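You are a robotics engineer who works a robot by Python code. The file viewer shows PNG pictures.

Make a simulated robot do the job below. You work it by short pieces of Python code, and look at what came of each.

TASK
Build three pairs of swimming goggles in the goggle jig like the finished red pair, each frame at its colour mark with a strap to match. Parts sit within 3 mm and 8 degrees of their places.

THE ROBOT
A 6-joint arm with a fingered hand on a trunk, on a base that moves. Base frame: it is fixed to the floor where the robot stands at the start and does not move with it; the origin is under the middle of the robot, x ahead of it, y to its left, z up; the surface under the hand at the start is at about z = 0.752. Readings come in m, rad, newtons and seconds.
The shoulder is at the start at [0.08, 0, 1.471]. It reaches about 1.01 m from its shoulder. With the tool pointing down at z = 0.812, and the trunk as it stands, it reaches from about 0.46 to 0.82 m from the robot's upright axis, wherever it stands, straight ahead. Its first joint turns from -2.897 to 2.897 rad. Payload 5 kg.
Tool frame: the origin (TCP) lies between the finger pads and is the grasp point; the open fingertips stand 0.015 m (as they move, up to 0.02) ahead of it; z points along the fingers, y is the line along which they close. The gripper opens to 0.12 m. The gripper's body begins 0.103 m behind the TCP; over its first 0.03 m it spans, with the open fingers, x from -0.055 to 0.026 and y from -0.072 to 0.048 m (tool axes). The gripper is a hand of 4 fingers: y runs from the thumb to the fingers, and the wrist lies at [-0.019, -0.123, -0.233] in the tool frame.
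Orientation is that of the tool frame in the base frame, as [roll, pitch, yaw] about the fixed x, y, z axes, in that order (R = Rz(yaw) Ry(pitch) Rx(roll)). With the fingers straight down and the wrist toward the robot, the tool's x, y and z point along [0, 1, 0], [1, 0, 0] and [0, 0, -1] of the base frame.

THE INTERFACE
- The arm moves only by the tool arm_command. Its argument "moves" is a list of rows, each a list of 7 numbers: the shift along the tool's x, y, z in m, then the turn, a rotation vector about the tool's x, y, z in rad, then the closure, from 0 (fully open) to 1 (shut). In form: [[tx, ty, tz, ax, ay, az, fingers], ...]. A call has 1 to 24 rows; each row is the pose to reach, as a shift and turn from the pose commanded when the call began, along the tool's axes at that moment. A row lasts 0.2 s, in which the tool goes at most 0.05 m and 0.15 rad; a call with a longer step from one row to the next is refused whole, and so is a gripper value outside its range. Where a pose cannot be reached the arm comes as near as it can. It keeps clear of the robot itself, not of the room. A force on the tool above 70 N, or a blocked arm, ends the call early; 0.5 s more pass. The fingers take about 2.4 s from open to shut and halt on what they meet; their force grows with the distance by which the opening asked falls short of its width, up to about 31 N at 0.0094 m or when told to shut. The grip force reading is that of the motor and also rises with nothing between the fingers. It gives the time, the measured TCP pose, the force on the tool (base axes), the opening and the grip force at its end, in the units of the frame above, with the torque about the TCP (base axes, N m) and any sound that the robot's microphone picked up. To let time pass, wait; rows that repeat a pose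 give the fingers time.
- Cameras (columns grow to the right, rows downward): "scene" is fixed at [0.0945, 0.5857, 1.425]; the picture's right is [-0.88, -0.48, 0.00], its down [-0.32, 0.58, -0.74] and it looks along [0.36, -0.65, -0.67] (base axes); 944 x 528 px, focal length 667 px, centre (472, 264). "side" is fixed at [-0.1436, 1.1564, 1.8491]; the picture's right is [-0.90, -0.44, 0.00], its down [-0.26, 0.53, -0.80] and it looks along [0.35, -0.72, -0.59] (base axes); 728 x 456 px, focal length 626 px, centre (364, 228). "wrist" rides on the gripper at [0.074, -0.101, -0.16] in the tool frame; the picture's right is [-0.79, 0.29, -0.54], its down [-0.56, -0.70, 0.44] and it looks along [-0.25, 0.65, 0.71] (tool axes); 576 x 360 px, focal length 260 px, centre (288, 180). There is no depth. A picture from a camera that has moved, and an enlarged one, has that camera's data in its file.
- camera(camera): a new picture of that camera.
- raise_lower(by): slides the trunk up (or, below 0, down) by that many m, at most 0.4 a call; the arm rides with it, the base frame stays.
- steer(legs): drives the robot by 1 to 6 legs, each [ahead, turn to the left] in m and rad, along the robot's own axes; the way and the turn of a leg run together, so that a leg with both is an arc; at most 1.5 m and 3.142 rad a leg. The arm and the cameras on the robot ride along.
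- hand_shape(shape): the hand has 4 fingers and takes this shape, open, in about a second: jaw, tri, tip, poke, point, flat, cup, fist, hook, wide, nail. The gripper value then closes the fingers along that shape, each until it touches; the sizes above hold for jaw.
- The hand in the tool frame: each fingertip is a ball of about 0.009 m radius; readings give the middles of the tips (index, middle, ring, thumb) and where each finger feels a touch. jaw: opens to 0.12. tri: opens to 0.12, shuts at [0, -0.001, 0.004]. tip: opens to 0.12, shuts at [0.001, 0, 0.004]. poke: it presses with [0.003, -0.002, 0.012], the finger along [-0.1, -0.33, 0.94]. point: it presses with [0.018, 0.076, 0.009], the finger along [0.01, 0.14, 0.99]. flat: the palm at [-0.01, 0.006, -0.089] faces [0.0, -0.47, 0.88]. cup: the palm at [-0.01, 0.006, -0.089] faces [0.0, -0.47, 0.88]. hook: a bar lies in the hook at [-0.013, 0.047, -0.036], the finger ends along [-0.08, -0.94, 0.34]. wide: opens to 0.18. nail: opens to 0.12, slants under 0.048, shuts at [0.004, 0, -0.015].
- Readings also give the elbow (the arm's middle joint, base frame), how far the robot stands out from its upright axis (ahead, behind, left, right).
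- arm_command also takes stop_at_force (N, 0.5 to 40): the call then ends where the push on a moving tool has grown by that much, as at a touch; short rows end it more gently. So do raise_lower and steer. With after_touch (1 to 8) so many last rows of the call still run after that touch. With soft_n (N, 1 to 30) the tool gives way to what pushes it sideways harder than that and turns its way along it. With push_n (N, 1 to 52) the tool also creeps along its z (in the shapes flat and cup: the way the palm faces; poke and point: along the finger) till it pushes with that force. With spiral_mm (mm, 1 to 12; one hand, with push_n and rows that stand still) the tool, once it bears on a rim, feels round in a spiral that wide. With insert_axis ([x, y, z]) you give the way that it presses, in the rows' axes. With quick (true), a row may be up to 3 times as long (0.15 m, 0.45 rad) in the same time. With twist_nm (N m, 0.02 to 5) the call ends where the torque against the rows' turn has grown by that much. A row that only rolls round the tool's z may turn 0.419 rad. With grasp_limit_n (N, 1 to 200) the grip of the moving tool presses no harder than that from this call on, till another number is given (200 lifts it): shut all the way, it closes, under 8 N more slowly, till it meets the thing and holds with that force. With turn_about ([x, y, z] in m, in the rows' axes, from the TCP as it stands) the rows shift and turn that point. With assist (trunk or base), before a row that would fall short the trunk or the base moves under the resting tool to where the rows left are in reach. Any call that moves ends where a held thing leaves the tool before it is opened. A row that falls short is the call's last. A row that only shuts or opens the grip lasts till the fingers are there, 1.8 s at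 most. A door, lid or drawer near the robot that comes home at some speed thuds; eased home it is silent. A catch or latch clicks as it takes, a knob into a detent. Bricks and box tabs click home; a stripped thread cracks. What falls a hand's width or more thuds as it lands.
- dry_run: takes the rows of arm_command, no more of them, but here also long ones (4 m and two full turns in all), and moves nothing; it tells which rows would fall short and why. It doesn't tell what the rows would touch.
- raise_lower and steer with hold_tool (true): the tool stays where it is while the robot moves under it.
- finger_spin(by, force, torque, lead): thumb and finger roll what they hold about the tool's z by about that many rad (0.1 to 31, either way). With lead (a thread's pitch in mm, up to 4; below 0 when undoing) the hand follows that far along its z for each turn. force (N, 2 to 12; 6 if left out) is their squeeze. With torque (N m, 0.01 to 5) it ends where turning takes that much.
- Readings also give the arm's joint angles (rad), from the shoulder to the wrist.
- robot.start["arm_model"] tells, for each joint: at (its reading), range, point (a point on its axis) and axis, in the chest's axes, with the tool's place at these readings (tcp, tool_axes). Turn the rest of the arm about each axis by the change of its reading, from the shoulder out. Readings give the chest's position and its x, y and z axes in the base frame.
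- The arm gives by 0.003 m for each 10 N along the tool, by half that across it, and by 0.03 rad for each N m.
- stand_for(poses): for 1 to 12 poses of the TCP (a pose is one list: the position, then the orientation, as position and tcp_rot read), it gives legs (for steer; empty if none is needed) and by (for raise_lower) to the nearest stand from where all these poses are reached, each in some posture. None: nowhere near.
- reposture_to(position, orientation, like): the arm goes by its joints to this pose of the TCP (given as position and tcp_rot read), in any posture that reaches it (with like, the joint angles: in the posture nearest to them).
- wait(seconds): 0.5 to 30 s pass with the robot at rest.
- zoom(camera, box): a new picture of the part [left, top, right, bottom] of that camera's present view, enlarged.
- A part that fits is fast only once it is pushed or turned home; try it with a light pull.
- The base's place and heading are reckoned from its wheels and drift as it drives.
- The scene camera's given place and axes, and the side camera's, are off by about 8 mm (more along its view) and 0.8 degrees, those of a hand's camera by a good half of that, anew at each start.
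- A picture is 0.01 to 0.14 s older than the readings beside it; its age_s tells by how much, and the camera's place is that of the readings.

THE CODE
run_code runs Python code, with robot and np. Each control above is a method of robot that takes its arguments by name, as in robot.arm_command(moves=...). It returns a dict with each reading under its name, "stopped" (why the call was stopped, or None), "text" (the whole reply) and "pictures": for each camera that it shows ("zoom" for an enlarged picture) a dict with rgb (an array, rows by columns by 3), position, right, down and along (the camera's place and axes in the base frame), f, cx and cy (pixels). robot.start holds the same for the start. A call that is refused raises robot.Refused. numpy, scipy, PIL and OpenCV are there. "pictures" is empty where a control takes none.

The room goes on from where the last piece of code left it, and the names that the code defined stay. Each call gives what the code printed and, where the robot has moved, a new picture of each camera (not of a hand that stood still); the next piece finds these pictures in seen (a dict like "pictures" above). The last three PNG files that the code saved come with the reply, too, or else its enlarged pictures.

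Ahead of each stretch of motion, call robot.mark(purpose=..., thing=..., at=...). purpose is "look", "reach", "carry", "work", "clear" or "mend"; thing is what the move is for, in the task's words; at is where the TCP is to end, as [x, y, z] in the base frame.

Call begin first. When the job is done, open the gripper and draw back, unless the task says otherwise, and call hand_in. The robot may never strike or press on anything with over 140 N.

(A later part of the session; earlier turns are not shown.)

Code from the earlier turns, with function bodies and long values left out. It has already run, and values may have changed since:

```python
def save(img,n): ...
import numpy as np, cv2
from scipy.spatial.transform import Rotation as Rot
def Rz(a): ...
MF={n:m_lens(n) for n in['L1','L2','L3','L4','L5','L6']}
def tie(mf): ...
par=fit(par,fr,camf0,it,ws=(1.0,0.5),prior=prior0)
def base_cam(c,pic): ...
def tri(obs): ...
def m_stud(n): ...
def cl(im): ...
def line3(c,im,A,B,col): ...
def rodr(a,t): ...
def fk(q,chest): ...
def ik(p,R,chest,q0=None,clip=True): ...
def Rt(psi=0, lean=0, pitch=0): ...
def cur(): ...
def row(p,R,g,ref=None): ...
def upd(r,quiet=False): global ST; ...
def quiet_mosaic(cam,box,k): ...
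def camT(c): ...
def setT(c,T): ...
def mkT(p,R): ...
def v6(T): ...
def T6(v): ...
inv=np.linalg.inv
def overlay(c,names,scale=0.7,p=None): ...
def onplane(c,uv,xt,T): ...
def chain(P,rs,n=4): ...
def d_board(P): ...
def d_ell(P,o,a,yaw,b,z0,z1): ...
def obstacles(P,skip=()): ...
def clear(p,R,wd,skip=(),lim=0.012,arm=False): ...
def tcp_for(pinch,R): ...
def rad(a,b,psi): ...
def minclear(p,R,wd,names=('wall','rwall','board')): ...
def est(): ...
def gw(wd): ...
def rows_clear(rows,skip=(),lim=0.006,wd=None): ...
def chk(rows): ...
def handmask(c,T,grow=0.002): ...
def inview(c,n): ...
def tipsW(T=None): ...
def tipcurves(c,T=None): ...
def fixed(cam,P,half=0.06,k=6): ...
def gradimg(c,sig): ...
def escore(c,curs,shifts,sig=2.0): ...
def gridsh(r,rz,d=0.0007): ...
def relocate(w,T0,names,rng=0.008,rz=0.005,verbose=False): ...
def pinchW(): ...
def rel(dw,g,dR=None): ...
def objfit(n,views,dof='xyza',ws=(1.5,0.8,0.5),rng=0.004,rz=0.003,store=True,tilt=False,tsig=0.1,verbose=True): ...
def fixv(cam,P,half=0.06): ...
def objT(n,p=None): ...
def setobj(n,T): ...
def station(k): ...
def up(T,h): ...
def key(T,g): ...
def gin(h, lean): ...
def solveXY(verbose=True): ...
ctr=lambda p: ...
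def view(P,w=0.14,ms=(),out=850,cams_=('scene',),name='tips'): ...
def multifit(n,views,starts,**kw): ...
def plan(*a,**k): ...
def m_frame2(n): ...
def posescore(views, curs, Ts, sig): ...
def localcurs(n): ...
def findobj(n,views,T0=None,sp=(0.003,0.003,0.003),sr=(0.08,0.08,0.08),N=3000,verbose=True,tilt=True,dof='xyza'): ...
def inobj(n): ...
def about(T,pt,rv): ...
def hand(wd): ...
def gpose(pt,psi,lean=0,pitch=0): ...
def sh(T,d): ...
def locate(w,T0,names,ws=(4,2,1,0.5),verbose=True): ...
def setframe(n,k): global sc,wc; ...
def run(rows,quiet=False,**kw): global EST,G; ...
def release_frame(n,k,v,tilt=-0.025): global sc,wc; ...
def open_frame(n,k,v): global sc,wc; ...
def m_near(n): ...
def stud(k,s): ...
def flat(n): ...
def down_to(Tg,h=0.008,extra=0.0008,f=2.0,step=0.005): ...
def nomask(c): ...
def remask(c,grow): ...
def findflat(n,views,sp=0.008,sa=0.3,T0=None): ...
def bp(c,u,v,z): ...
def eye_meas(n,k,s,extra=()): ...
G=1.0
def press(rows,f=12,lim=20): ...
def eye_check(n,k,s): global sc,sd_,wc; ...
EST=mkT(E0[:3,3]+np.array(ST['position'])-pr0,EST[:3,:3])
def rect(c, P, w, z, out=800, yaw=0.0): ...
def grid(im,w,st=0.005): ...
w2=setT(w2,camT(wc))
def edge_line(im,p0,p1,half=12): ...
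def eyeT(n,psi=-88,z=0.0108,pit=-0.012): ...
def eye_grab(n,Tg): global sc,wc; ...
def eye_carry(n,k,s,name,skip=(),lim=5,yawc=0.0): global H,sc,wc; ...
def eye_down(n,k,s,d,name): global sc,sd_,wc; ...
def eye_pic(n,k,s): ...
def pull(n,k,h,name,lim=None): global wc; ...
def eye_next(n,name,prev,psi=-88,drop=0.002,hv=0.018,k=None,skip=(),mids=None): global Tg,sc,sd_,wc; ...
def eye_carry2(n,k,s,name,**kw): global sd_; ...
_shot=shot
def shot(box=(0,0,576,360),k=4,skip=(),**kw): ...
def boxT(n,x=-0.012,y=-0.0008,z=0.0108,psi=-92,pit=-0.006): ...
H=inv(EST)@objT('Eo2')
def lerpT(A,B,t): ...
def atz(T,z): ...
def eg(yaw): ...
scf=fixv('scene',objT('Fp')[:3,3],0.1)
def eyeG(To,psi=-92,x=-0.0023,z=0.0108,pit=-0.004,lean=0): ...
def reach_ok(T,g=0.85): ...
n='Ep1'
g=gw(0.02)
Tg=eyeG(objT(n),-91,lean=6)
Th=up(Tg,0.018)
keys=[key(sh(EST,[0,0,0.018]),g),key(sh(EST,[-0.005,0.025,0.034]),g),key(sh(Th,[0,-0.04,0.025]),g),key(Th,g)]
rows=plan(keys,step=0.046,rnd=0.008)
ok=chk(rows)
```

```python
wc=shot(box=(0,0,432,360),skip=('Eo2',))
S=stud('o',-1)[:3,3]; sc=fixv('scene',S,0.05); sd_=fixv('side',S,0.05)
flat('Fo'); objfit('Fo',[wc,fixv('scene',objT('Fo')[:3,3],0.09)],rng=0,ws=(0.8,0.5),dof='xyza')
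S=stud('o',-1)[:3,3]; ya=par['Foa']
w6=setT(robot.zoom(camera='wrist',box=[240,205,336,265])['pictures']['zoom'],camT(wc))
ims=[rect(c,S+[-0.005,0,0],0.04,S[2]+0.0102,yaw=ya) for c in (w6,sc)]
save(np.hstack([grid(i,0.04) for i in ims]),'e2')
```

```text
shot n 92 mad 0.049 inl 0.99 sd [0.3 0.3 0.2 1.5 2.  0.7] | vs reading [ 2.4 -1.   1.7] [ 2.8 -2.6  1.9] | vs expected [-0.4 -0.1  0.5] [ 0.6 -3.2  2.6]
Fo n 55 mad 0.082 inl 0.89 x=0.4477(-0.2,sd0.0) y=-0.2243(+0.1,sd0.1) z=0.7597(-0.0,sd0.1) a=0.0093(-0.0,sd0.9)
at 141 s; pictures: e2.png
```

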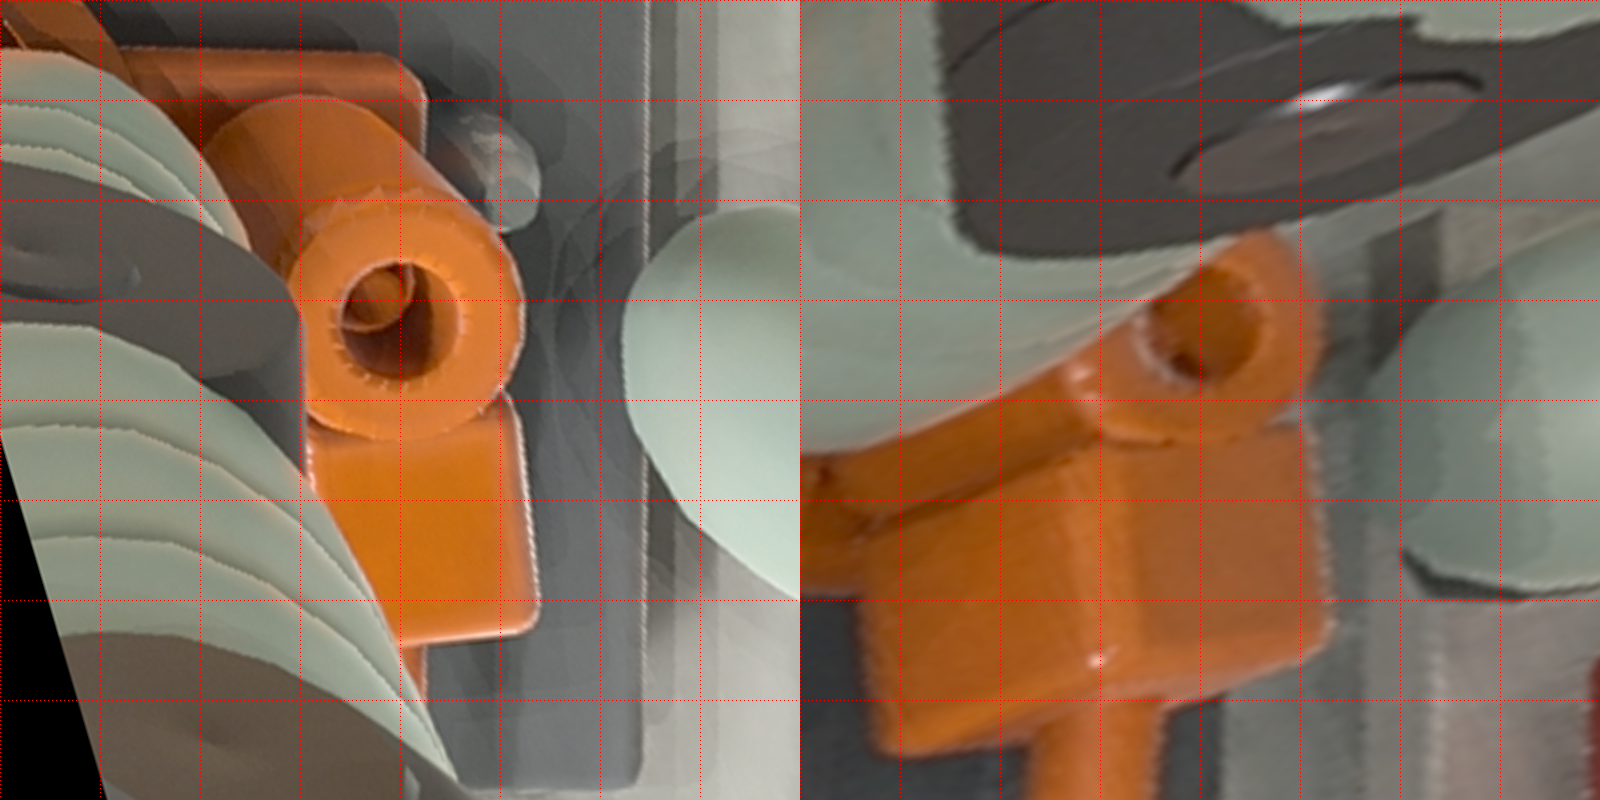

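```python
S1_=stud('o',1)[:3,3]; c1=fixed('scene',S1_,0.04)
def hole_centre(c,S,z,ya):
    im=rect(c,S,0.02,z,out=400,yaw=ya).astype(float).sum(-1)
    from scipy.ndimage import map_coordinates, gaussian_filter1d as gf
    best=None; th=np.linspace(0,2*np.pi,72,endpoint=False)
    for du in np.arange(-30,31,1.):
        for dv in np.arange(-30,31,1.):
            a=map_coordinates(im,[199.5+dv+62*np.sin(th),199.5+du+62*np.cos(th)],order=1)-map_coordinates(im,[199.5+dv+52*np.sin(th),199.5+du+52*np.cos(th)],order=1)
            s=np.clip(a,-60,60).sum()
            if best is None or s>best[0]: best=(s,du,dv)
    return S+Rz(ya)@[-best[2]*5e-5,-best[1]*5e-5,0]
z=S[2]+0.0102
h1=hole_centre(c1,S1_,z,ya); h2=hole_centre(sc,S,z,ya); h2w=hole_centre(w6,S,z,ya)
print(h1,h2,h2w); d=h1-h2; fy=np.arctan2(-d[0],d[1]); print('frame yaw',fy,np.linalg.norm(d))
def edge_line2(im,p0,p1,half=12):
    f=im.astype(float); g_=f[...,0]-f[...,2]
    return edge_line(np.dstack([0*g_,g_,0*g_]),p0,p1,half)
a=[np.pi/2-edge_line2(ims[0],(522,440),(539,590))[0],-edge_line2(ims[0],(430,641),(510,633),8)[0],np.pi/2-edge_line2(ims[1],(514,440),(532,600))[0],np.pi/2-edge_line2(ims[1],(62,610),(78,730))[0]]
print(np.array(a)+ya-fy, 'tab',edge_line2(ims[0],(150,46),(380,52),8)[0])
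save(grid(rect(c1,S1_+[-0.005,0,0],0.04,z,yaw=fy),0.04),'e1')
```

```text
[ 0.44853736 -0.15627247  0.7627126 ] [ 0.44695961 -0.29259313  0.7627126 ] [ 0.44730493 -0.29208989  0.7627126 ]
frame yaw -0.01157331854504987 0.13632979314881988
[0.15029875 0.16182225 0.13656372 0.158102  ] tab 0.023330302850563478
at 141 s; pictures: e1.png
```

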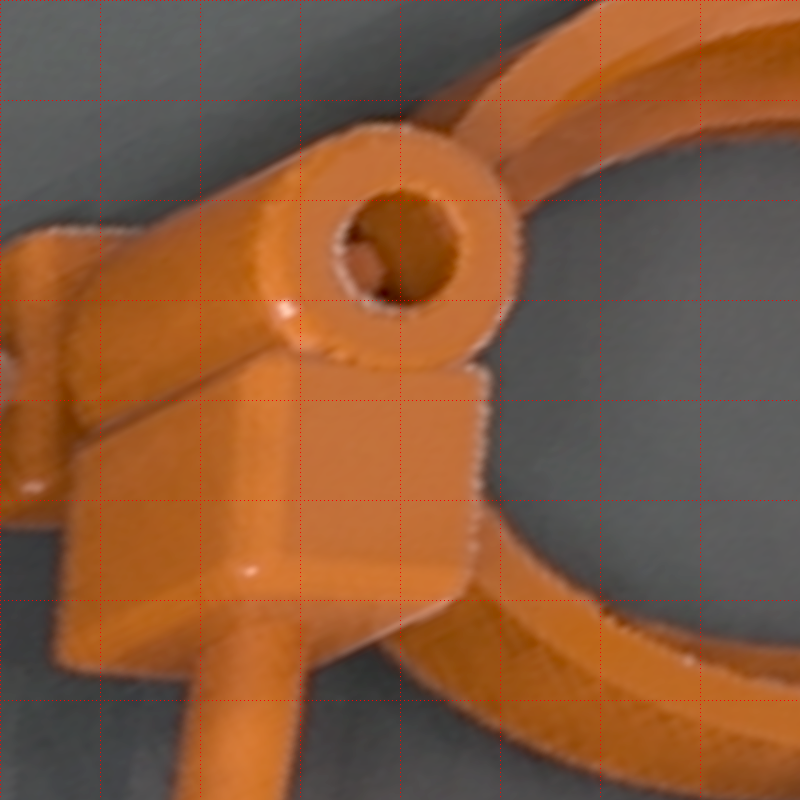

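```python
w8=setT(robot.zoom(camera='wrist',box=[262,222,310,252])['pictures']['zoom'],camT(wc))
So=np.array([0.4473,-0.2921,0.7627]); Sg=stud('g',-1)[:3,3]
ims=[]
for c,S_,ya_ in ((w6,So,-0.018),(w2,Sg,par['Fga'])):
    ims.append(np.hstack([grid(rect(c,S_,0.02,S_[2]+h,out=600,yaw=ya_),0.02,0.002) for h in (0.0102,0.008,0.0)]))
save(np.vstack(ims),'e2')
```

```text
at 141 s; pictures: e2.png
```

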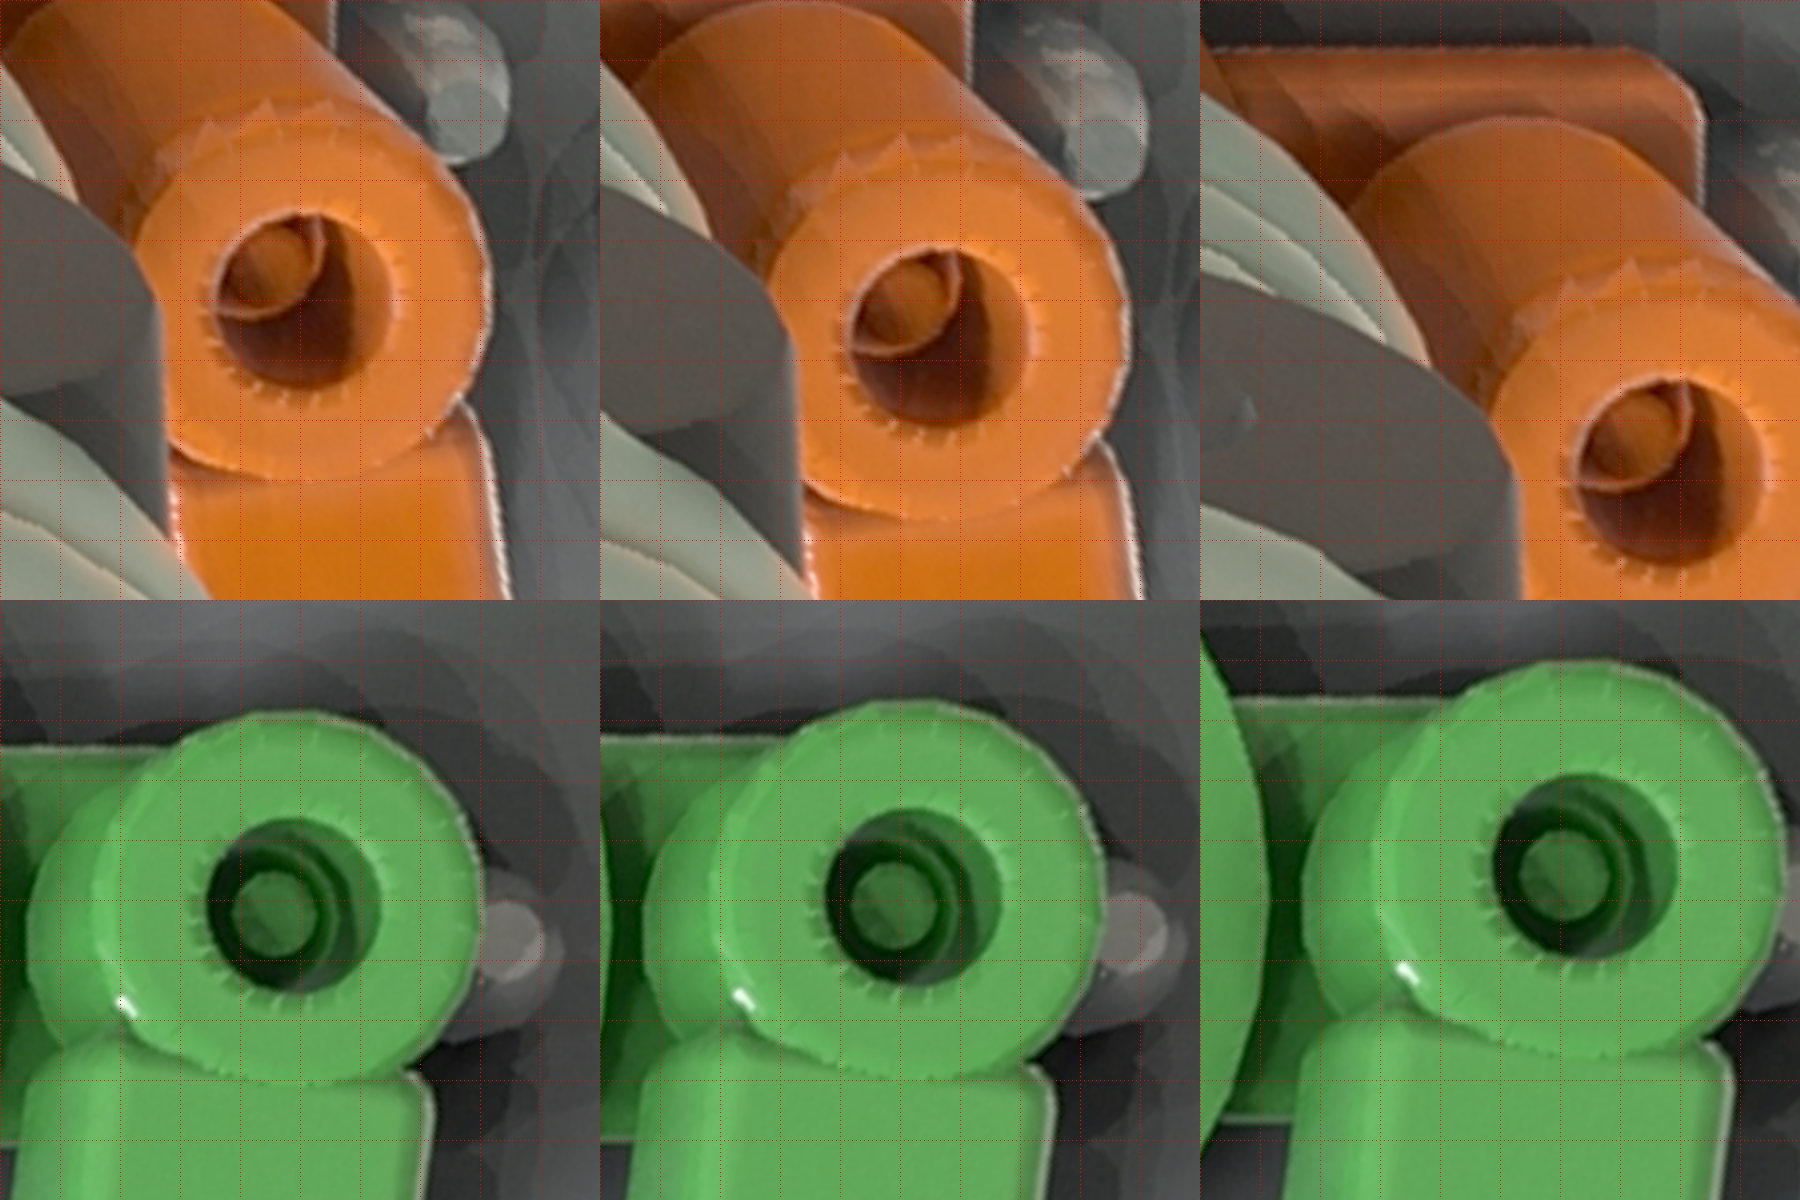

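```python
par['Fox'],par['Foy'],par['Foa']=0.4483,-0.2244,-0.017
setobj('Eo1',stud('o',1)); par['Eo1a']=par['Foa']-0.075; setobj('Eo2',stud('o',-1)); par['Eo2a']=par['Foa']+0.155
shot=_shot
n='Ep1'; P=objT(n)[:3,3]; g=gw(0.02)
Tg=eyeG(objT(n),-91,lean=6); Th=up(Tg,0.018)
keys=[key(sh(EST,[0,0,0.018]),g),key(sh(EST,[-0.005,0.025,0.034]),g),key(sh(Th,[0,-0.04,0.025]),g),key(Th,g)]
rows=plan(keys,step=0.046,rnd=0.008)
ok=chk(rows); print(len(rows),ok); rows_clear(rows,skip=(),lim=0.008)
robot.mark(purpose='reach',thing='purple strap',at=[float(v) for v in Tg[:3,3]])
r=run(rows)
wc=shot(box=(0,0,432,360),skip=(n,'Fo','Eo1','Eo2'),rng=0.007)
sc=fixv('scene',P,0.06); sd_=fixv('side',P,0.06)
findflat(n,[wc,sc,sd_],sp=0.001,sa=0.03)
view(P,0.07,[MF[n]]+tipcurves(wc),cams_=(sc,))
Tg=eyeG(objT(n),-91,lean=6); print(np.round((Tg[:3,3]-EST[:3,3])*1000,1), Rot.from_matrix(Tg[:3,:3]@EST[:3,:3].T).as_rotvec())
scf=fixv('scene',objT('Fo')[:3,3],0.1); objfit('Fo',[scf],rng=0.001,rz=0,ws=(0.8,0.5),dof='xya')
```

```text
15 True
t 144.1 p [0.3936, 0.2933, 0.7824] rot [3.136, -0.098, -0.196] F [-0.9, 0.8, 0.4] T [-0.02, 0.01, 0.0] w 0.0184 ff 0.1 stop None
    fingertips: [[0.0009, 0.0202, 0.0051], [-0.0126, -0.0041, -0.0562], [-0.0327, -0.0086, -0.0654], [-0.0004, -0.0212, 0.0036]]
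    joints allow a turn about the tool's z of: [0.175, -4.887]
shot n 522 mad 0.102 inl 0.86 sd [0.1 0.1 0.1 0.2 0.3 0.1] | vs reading [ 0.8 -1.5  0.7] [-2.3 -3.9  0.1] | vs expected [-2.6  1.3 -0.4] [-2.6  3.  -3.6]
Ep1 n 104 mad 0.057 inl 0.99 pos [0.4002 0.2899 0.7508] yaw -0.175 tilt -0.000 0.000 | moved [-0.  -0.1  0. ] sd [0.  0.  3.8]
[  2.6  -1.3 -17.6] [ 0.00257049 -0.0030395   0.00384177]
Fo n 80 mad 0.092 inl 0.91 x=0.4483(-0.0,sd0.0) y=-0.2244(+0.0,sd0.1) a=-0.0174(-0.4,sd0.8)
at 144 s; pictures: scene, wrist, side, tips.png
```

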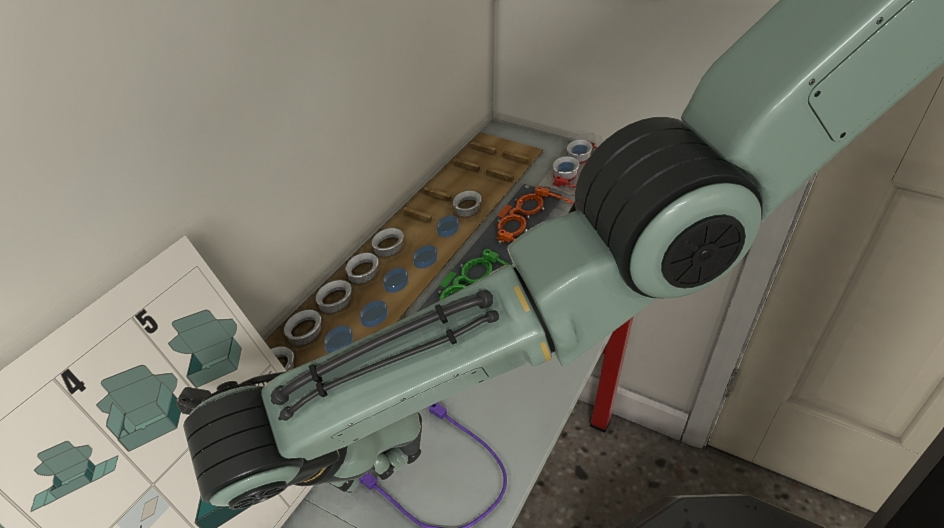

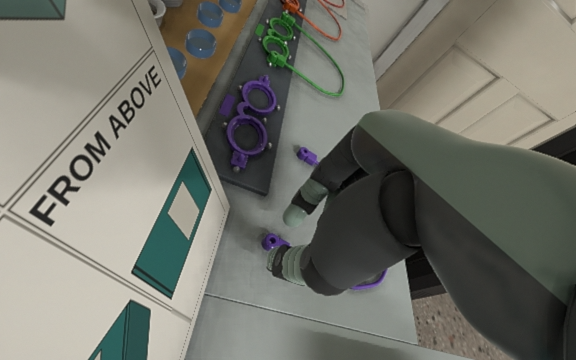

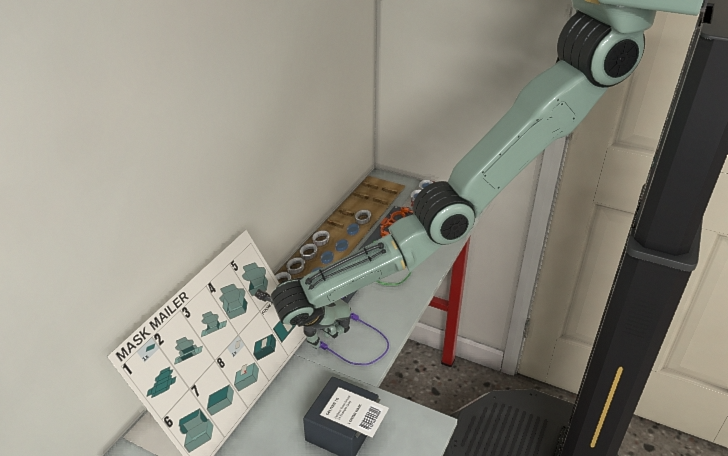

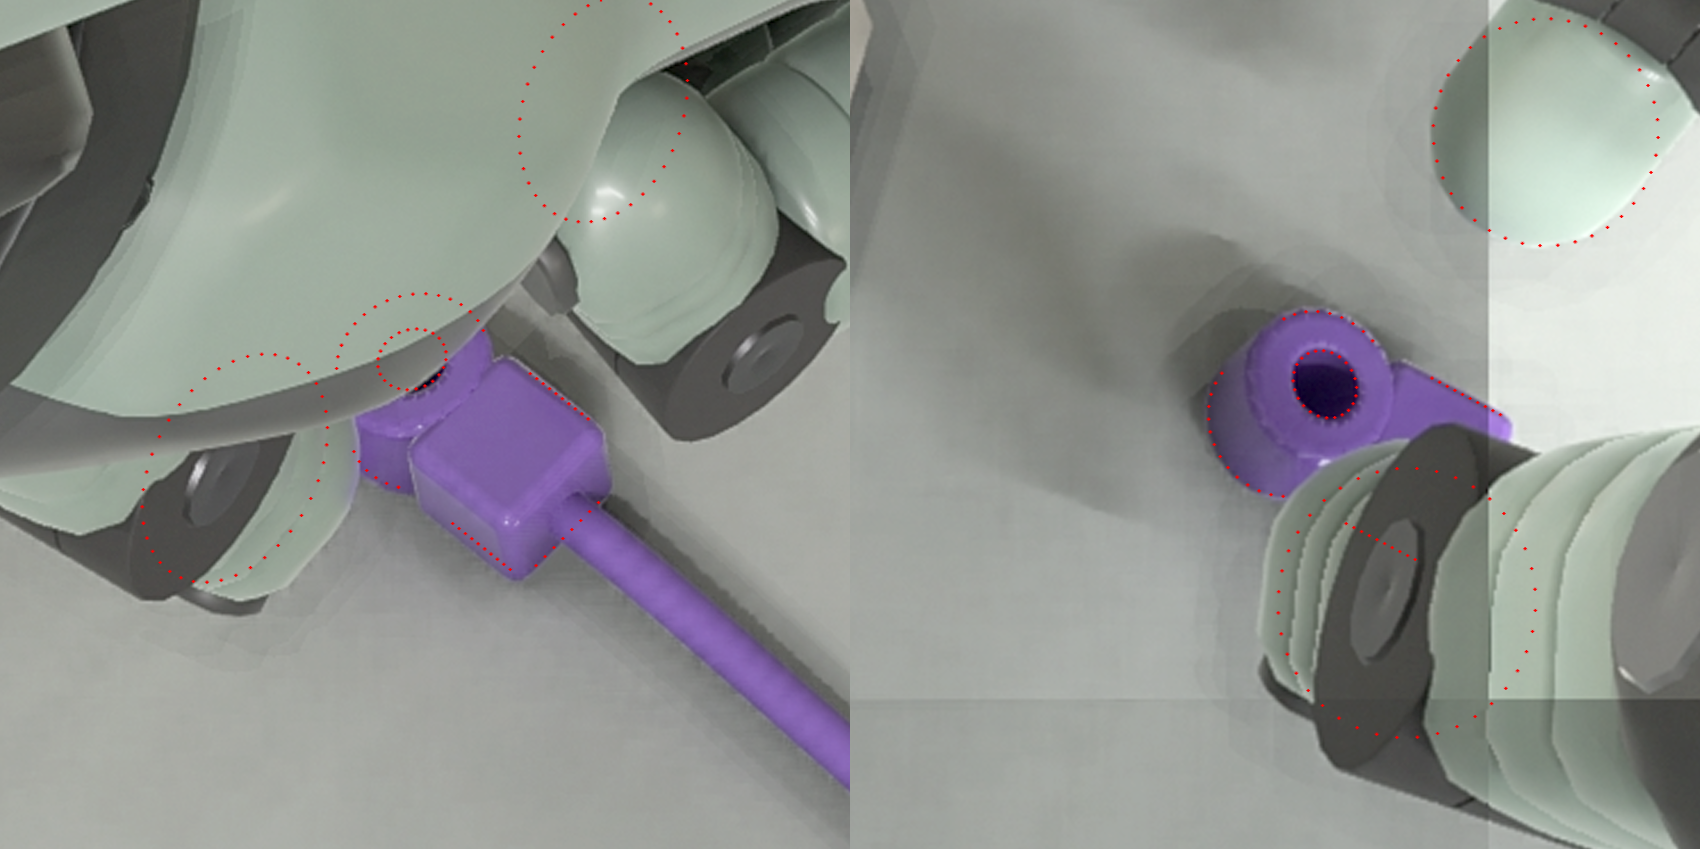

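```python
def eye_grab(n,Tg,skip=()):
    global wc,sc,sd_
    P=objT(n)[:3,3]
    r=down_to(Tg,h=0.008,extra=0.0025,f=3.0)
    r=run([rel([0,0,0],G),rel([0,0,0],1.0)],grasp_limit_n=6,push_n=2.5)
    wc=shot(box=(0,0,432,360),skip=(n,)+skip)
    sc=fixv('scene',P,0.06); sd_=fixv('side',P,0.05)
    p=findobj(n,[remask(wc,0.0),remask(sc,0.0),remask(sd_,0.0)],sp=(0.001,0.001,0.0002),sr=(0.01,0.01,0.05),tilt=False,dof='xya')
    inobj(n)
    view(P,0.06,[MF[n]],cams_=(sc,sd_),out=640)
    return r
r=eye_grab('Ep1',Tg)
```

```text
t 145.8 p [0.397, 0.2897, 0.7656] rot [3.14, -0.106, -0.186] F [0.2, 0.5, 0.2] T [-0.02, 0.0, 0.01] w 0.0184 ff 0.0 stop stopped in row 6: the force on the tool changed by as much as was asked; the commanded pose now lies on the row's line, as far along as the tool got
    fingertips: [[0.0012, 0.0193, 0.005], [-0.0126, -0.0041, -0.0562], [-0.0327, -0.0086, -0.0654], [-0.0004, -0.0212, 0.0036]]
    touch: [[0.005, 0.0213, 0.0158], -, -, -]
    joints allow a turn about the tool's z of: [0.0, -4.712]
    stopped in row 6: the force on the tool changed by as much as was asked; the commanded pose now lies on the row's line, as far along as the tool got
t 147.3 p [0.397, 0.2898, 0.7655] rot [3.14, -0.106, -0.186] F [0.6, -0.9, 0.6] T [0.0, -0.03, 0.0] w 0.0073 ff 6.2 stop None
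    mean force: [-0.23, -0.48, 1.53]
    fingertips: [[0.0013, 0.0137, 0.0054], [-0.0112, -0.0039, -0.0617], [-0.033, -0.0075, -0.071], [0.0005, -0.0135, 0.0031]]
    touch: [[0.0011, 0.0072, 0.006], -, -, [0.0017, -0.0058, 0.0064]]
    joints allow a turn about the tool's z of: [0.0, -4.712]
shot n 453 mad 0.096 inl 0.84 sd [0.1 0.1 0.1 0.2 0.3 0.1] | vs reading [ 1.  -0.6  0.9] [ 0.7 -1.8 -1.5] | vs expected [0.2 0.9 0.2] [ 0.7 -1.8 -1.5]
Ep1 n 55 mad 0.078 inl 0.91 pos [0.3998 0.288  0.7506] yaw -0.231 tilt 0.022 0.007 | moved [-0.4 -1.9 -0.2] sd [0.1 0.1 6.1]
 tips in Ep1 [[0.3, -12.7, 10.9], [-2.0, 14.5, 12.5]] touch [-0.2 -6.2 10.2] touch [-0.1  6.8  9.6]
at 147 s; pictures: scene, wrist, side, tips.png
```

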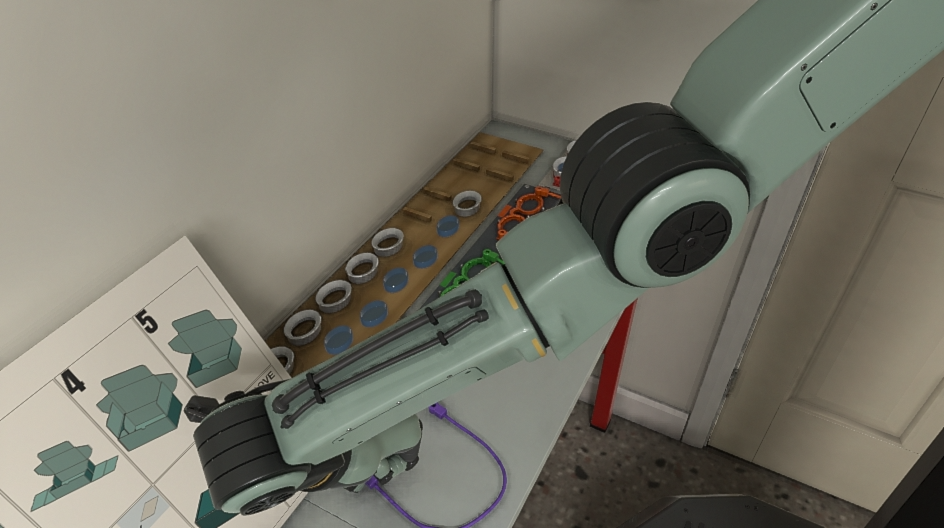

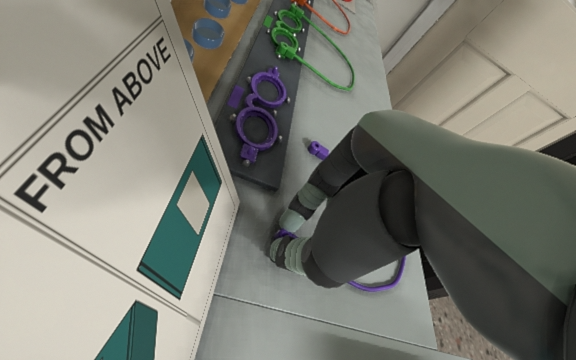

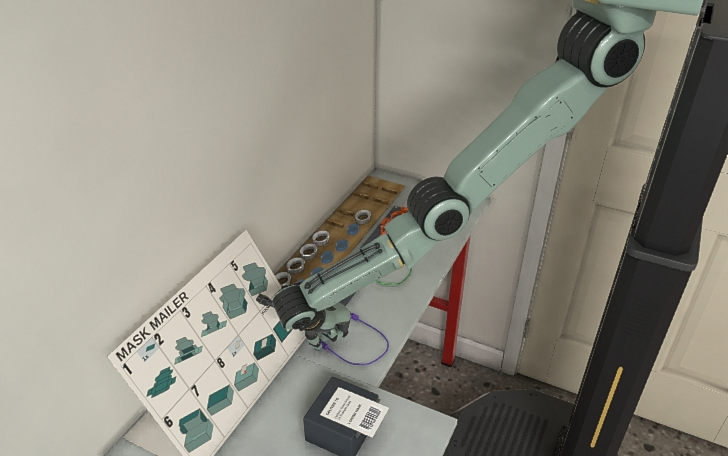

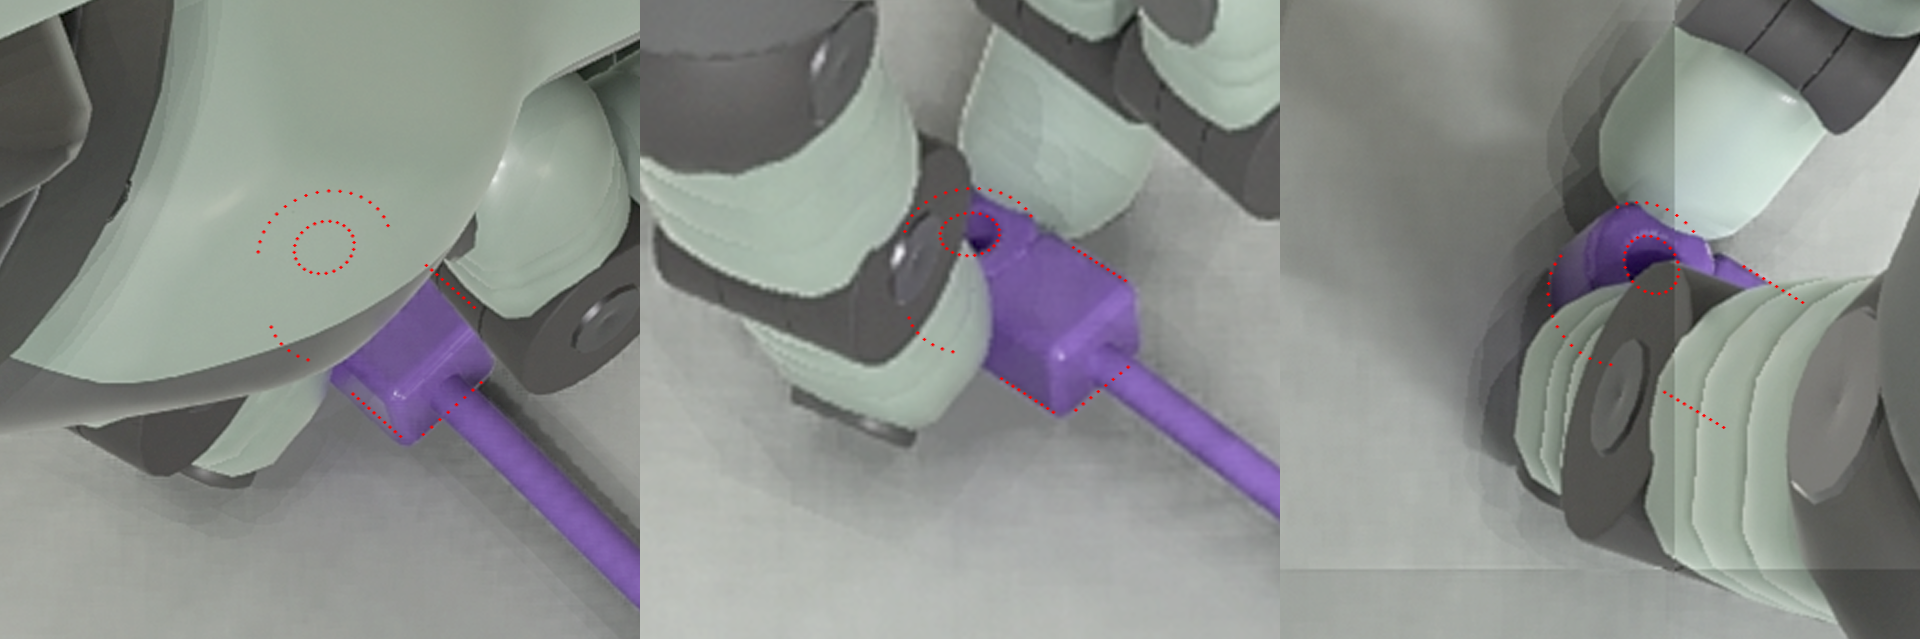

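```python
def eye_carry(n,k,s,name,skip=(),lim=6,yawc=0.0,step=0.03):
    global H,wc,sc
    flat(n); par[n+'z']=0.7508
    H=inv(EST)@objT(n)
    Tt=stud(k,s)@T6(np.array([0,0,0,0,0,yawc])); Th=up(Tt,0.0115)@inv(H)
    d=Th[:3,3]-EST[:3,3]; u=d.copy(); u[2]=0; u/=np.linalg.norm(u)
    keys=[key(up(EST,0.014),1.0),key(sh(EST,u*0.010+[0,0,0.027]),1.0),key(sh(Th,-u*0.012+[0,0,0.006]),1.0),key(up(Th,0.0012),1.0)]
    rows=plan(keys,step=step,astep=0.12,rnd=0.005)
    ok=chk(rows); print(len(rows),ok); rows_clear(rows[1:],skip=(n,),wd=0.0125,lim=0.01)
    if not ok: return
    robot.mark(purpose='carry',thing=name,at=[float(v) for v in (Tt@inv(H))[:3,3]])
    r=run(rows,grasp_limit_n=lim)
    wc=shot(box=(0,0,432,360),skip=(n,n[:2]+'1',n[:2]+'2')+tuple(skip))
    setobj(n,EST@H); P=objT(n)[:3,3]
    sc=fixv('scene',P,0.06)
    return r
eye_carry2('Ep1','p',1,'purple strap',yawc=0.02)
```

```text
6 True
  row 5 / 5 Fp/nail:9.5
t 149.0 p [0.4447, 0.2263, 0.7916] rot [3.141, -0.107, 0.064] F [-0.7, 0.0, -0.8] T [-0.01, -0.04, 0.03] w 0.0062 ff 5.8 stop None
    fingertips: [[0.0013, 0.0137, 0.0054], [-0.0111, -0.0031, -0.0688], [-0.0332, -0.0049, -0.0777], [-0.0001, -0.0146, 0.0037]]
    touch: [[0.0014, 0.0058, 0.0065], -, -, [0.0005, -0.0075, 0.0068]]
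    joints allow a turn about the tool's z of: [0.873, -4.538]
shot n 917 mad 0.095 inl 0.79 sd [0.1 0.  0.1 0.1 0.2 0.1] | vs reading [ 0.9 -1.4  0.8] [ 1.1 -3.3 -0. ] | vs expected [0.5 0.  1.3] [ 1.  -2.7 -5.9]
Fp n 55 mad 0.041 inl 1.00 x=0.4476(+0.0,sd0.0) y=0.1558(-0.3,sd0.1) z=0.7595(-0.3,sd0.1) a=0.0058(-0.5,sd0.8)
pred [0.4478 0.2242 0.7767] yaw 0.020 tilt 0.001 -0.003
Ep1 n 41 mad 0.082 inl 0.78 x=0.4478(+0.0,sd0.2) y=0.2257(+1.5,sd0.2) z=0.7756(-1.1,sd0.1) a=0.0252(+4.8,sd13.7) rx=0.0237(+22.7,sd22.5) ry=-0.0247(-22.0,sd18.0)
eye-stud [ 0.5  1.8 13.2]
at 149 s; pictures: scene, wrist, side, tips.png, rect.png
```

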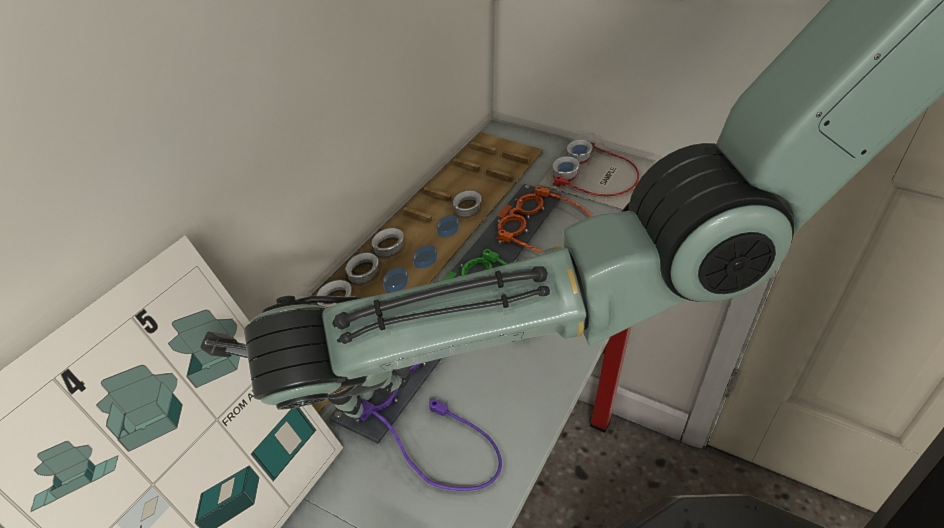

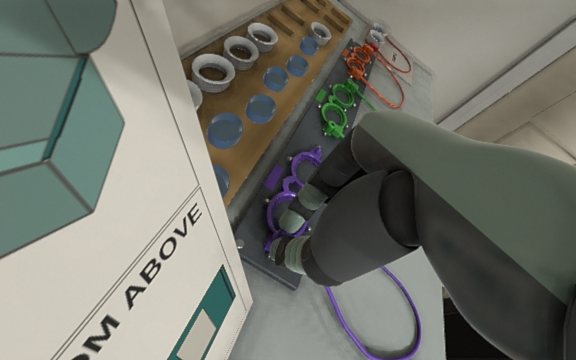

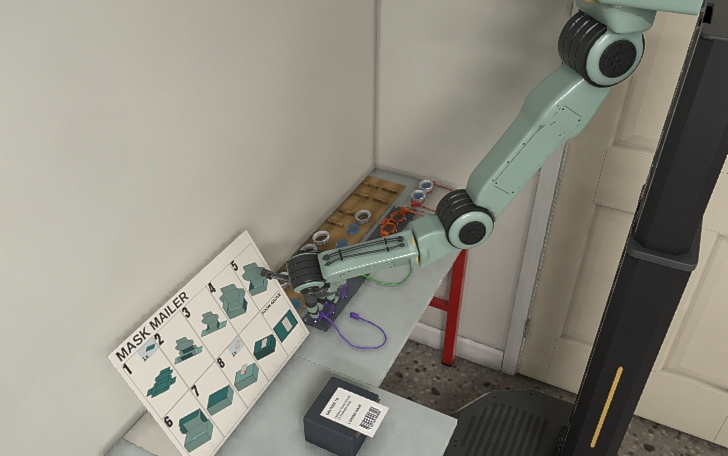

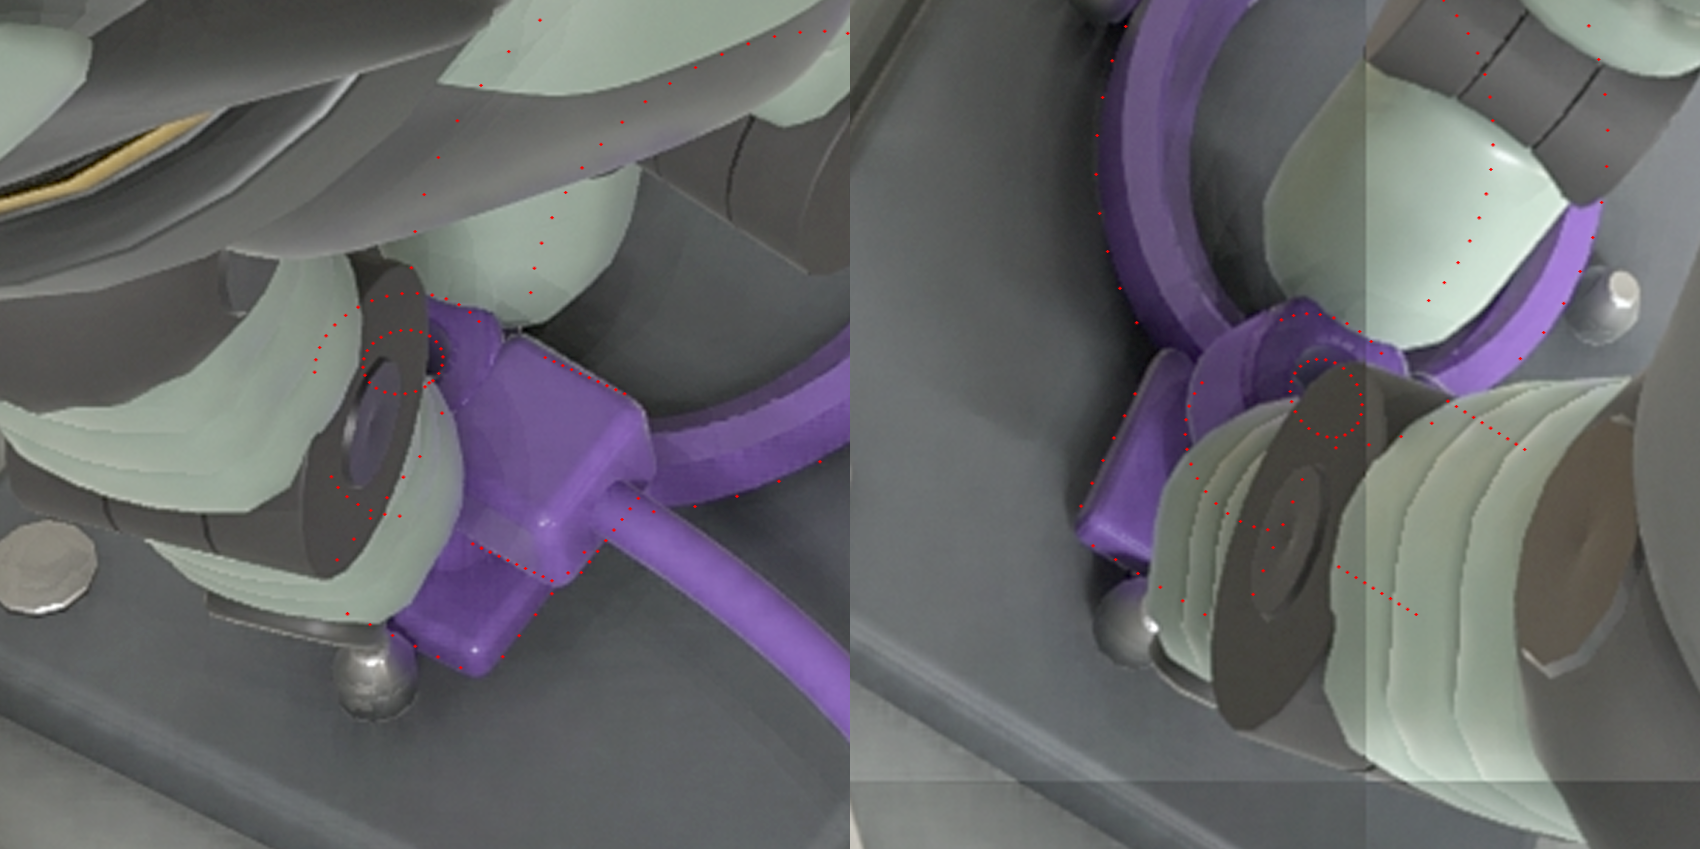

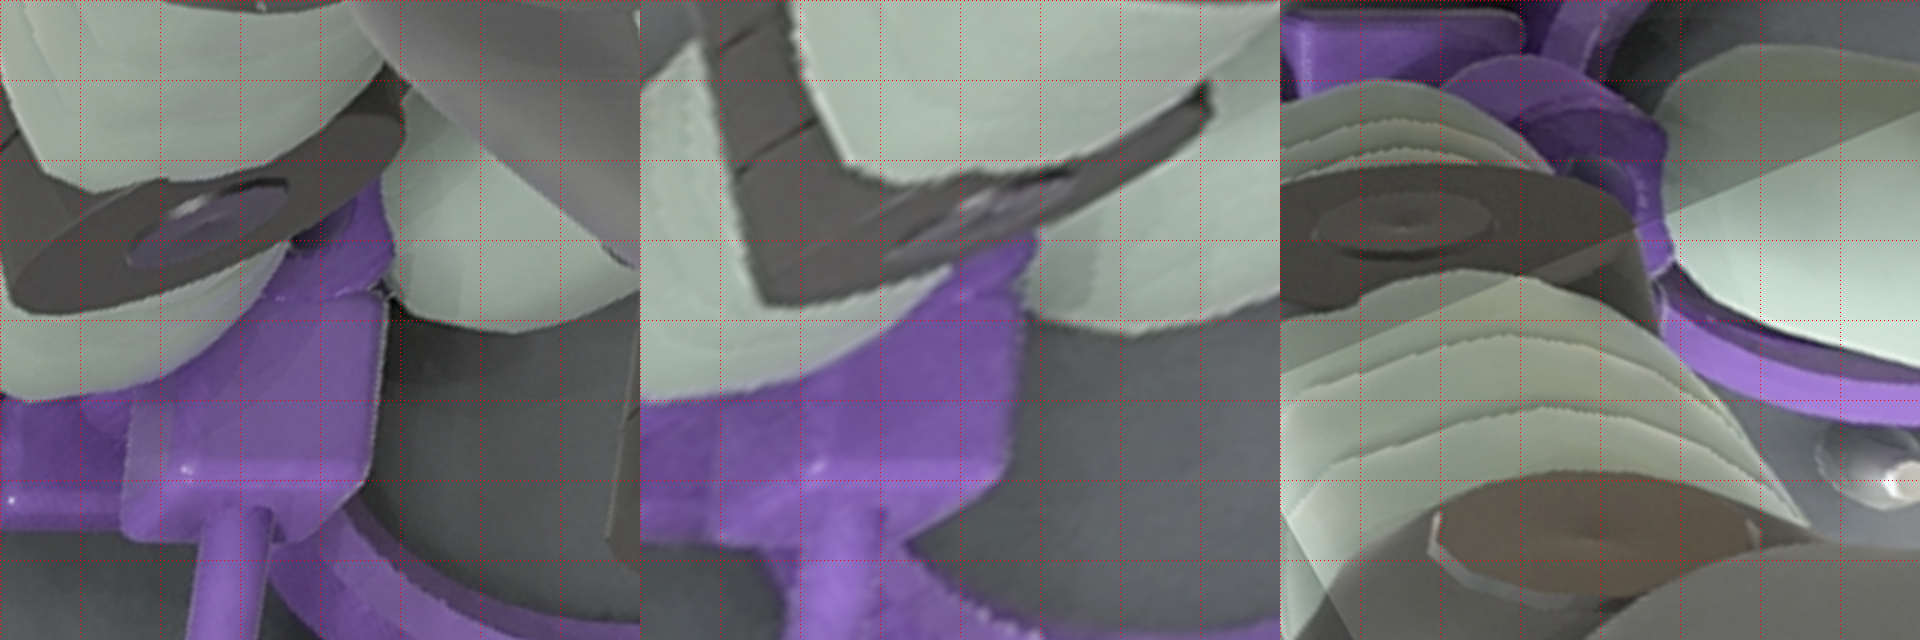

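```python
vs=[remask(wc,-0.0005),remask(sc,-0.001),remask(sd_,-0.001)]
for k_ in range(2):
    p=findobj('Ep1',vs,sp=(0.0008,0.001,0.001),sr=(0.08,0.1,0.08))
print('eye-stud',np.round((objT('Ep1')[:3,3]-stud('p',1)[:3,3])*1000,1)); inobj('Ep1')
view(objT('Ep1')[:3,3]+[-0.005,0,0.004],0.04,[MF['Ep1']],cams_=(sc,sd_),out=640)
```

```text
Ep1 n 60 mad 0.073 inl 0.93 pos [0.4482 0.2253 0.7752] yaw -0.020 tilt 0.196 -0.080 | moved [ 0.5 -0.3 -0.5] sd [ 0.2  0.2  0.2 15.6 22.  18.8]
Ep1 n 56 mad 0.065 inl 0.95 pos [0.4482 0.2251 0.775 ] yaw -0.024 tilt 0.174 -0.078 | moved [-0.  -0.3 -0.2] sd [ 0.1  0.2  0.2 14.  23.6 16.8]
eye-stud [ 1.   1.3 12.5]
 tips in Ep1 [[1.5, -11.4, 14.3], [-2.6, 16.5, 11.2]] touch [ 0.9 -3.8 11.9] touch [-1.3  9.1  9.4]
at 149 s; pictures: tips.png
```

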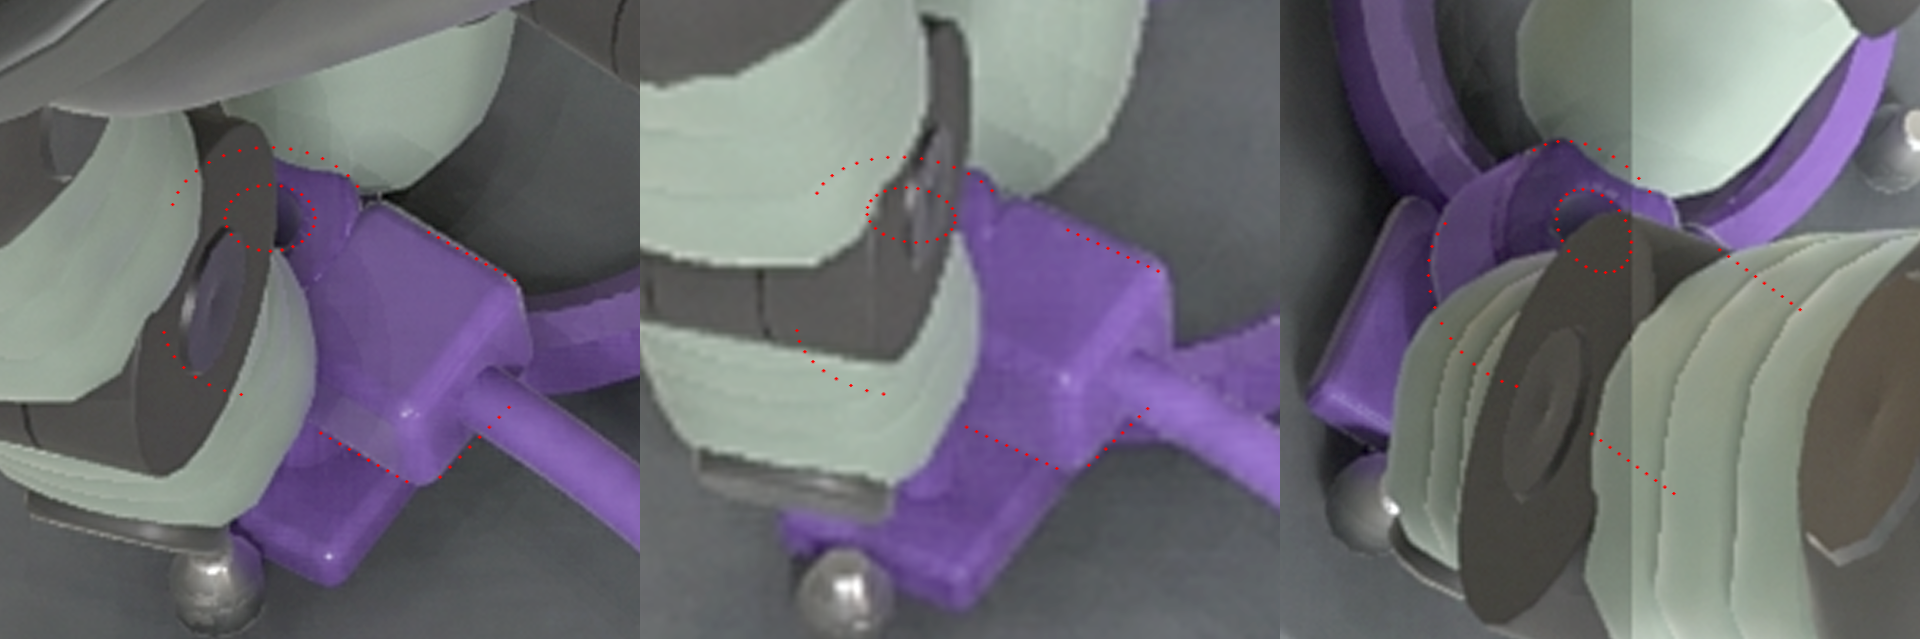

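```python
eye_down('Ep1','p',1,[-0.7,-1.0,-12.0],'purple strap')
inobj('Fp')
```

```text
t 150.3 p [0.443, 0.2243, 0.7789] rot [3.141, -0.109, 0.064] F [-0.5, -0.3, 2.5] T [0.01, -0.02, 0.0] w 0.0062 ff 5.8 stop None
    fingertips: [[0.0013, 0.0137, 0.0054], [-0.0111, -0.0031, -0.0688], [-0.0332, -0.0049, -0.0777], [-0.0001, -0.0146, 0.0037]]
    touch: [[-0.0004, 0.007, 0.0058], -, -, [-0.0004, -0.0073, 0.006]]
    joints allow a turn about the tool's z of: [0.698, -4.363]
shot n 845 mad 0.091 inl 0.78 sd [0.1 0.  0.1 0.1 0.2 0.1] | vs reading [1.2 0.1 1. ] [ 0.2 -3.4 -1. ] | vs expected [-0.7  0.5  0.4] [-0.7 -2.1 -1. ]
Fp n 41 mad 0.084 inl 0.98 x=0.4472(-0.4,sd0.0) y=0.1549(-0.9,sd0.1) a=0.0148(+9.0,sd0.9)
pred eye-stud [0.6 1.7 0.1]
Ep1 n 60 mad 0.143 inl 0.68 x=0.4472(+1.0,sd0.2) y=0.2236(+0.6,sd0.2) z=0.7627(-0.8,sd0.1) a=0.0515(+36.7,sd15.1) rx=0.0148(+14.8,sd21.2) ry=-0.0894(-89.4,sd18.2)
eye-stud [1.  0.6 0.2] yaw rel 0.037
 tips in Fp [[0.6, 55.9, 15.3], [-2.4, 84.1, 16.8]] touch [-1.4 62.5 14.7] touch [-2.1 76.8 14.5]
at 150 s; pictures: scene, wrist, side, tips.png
```

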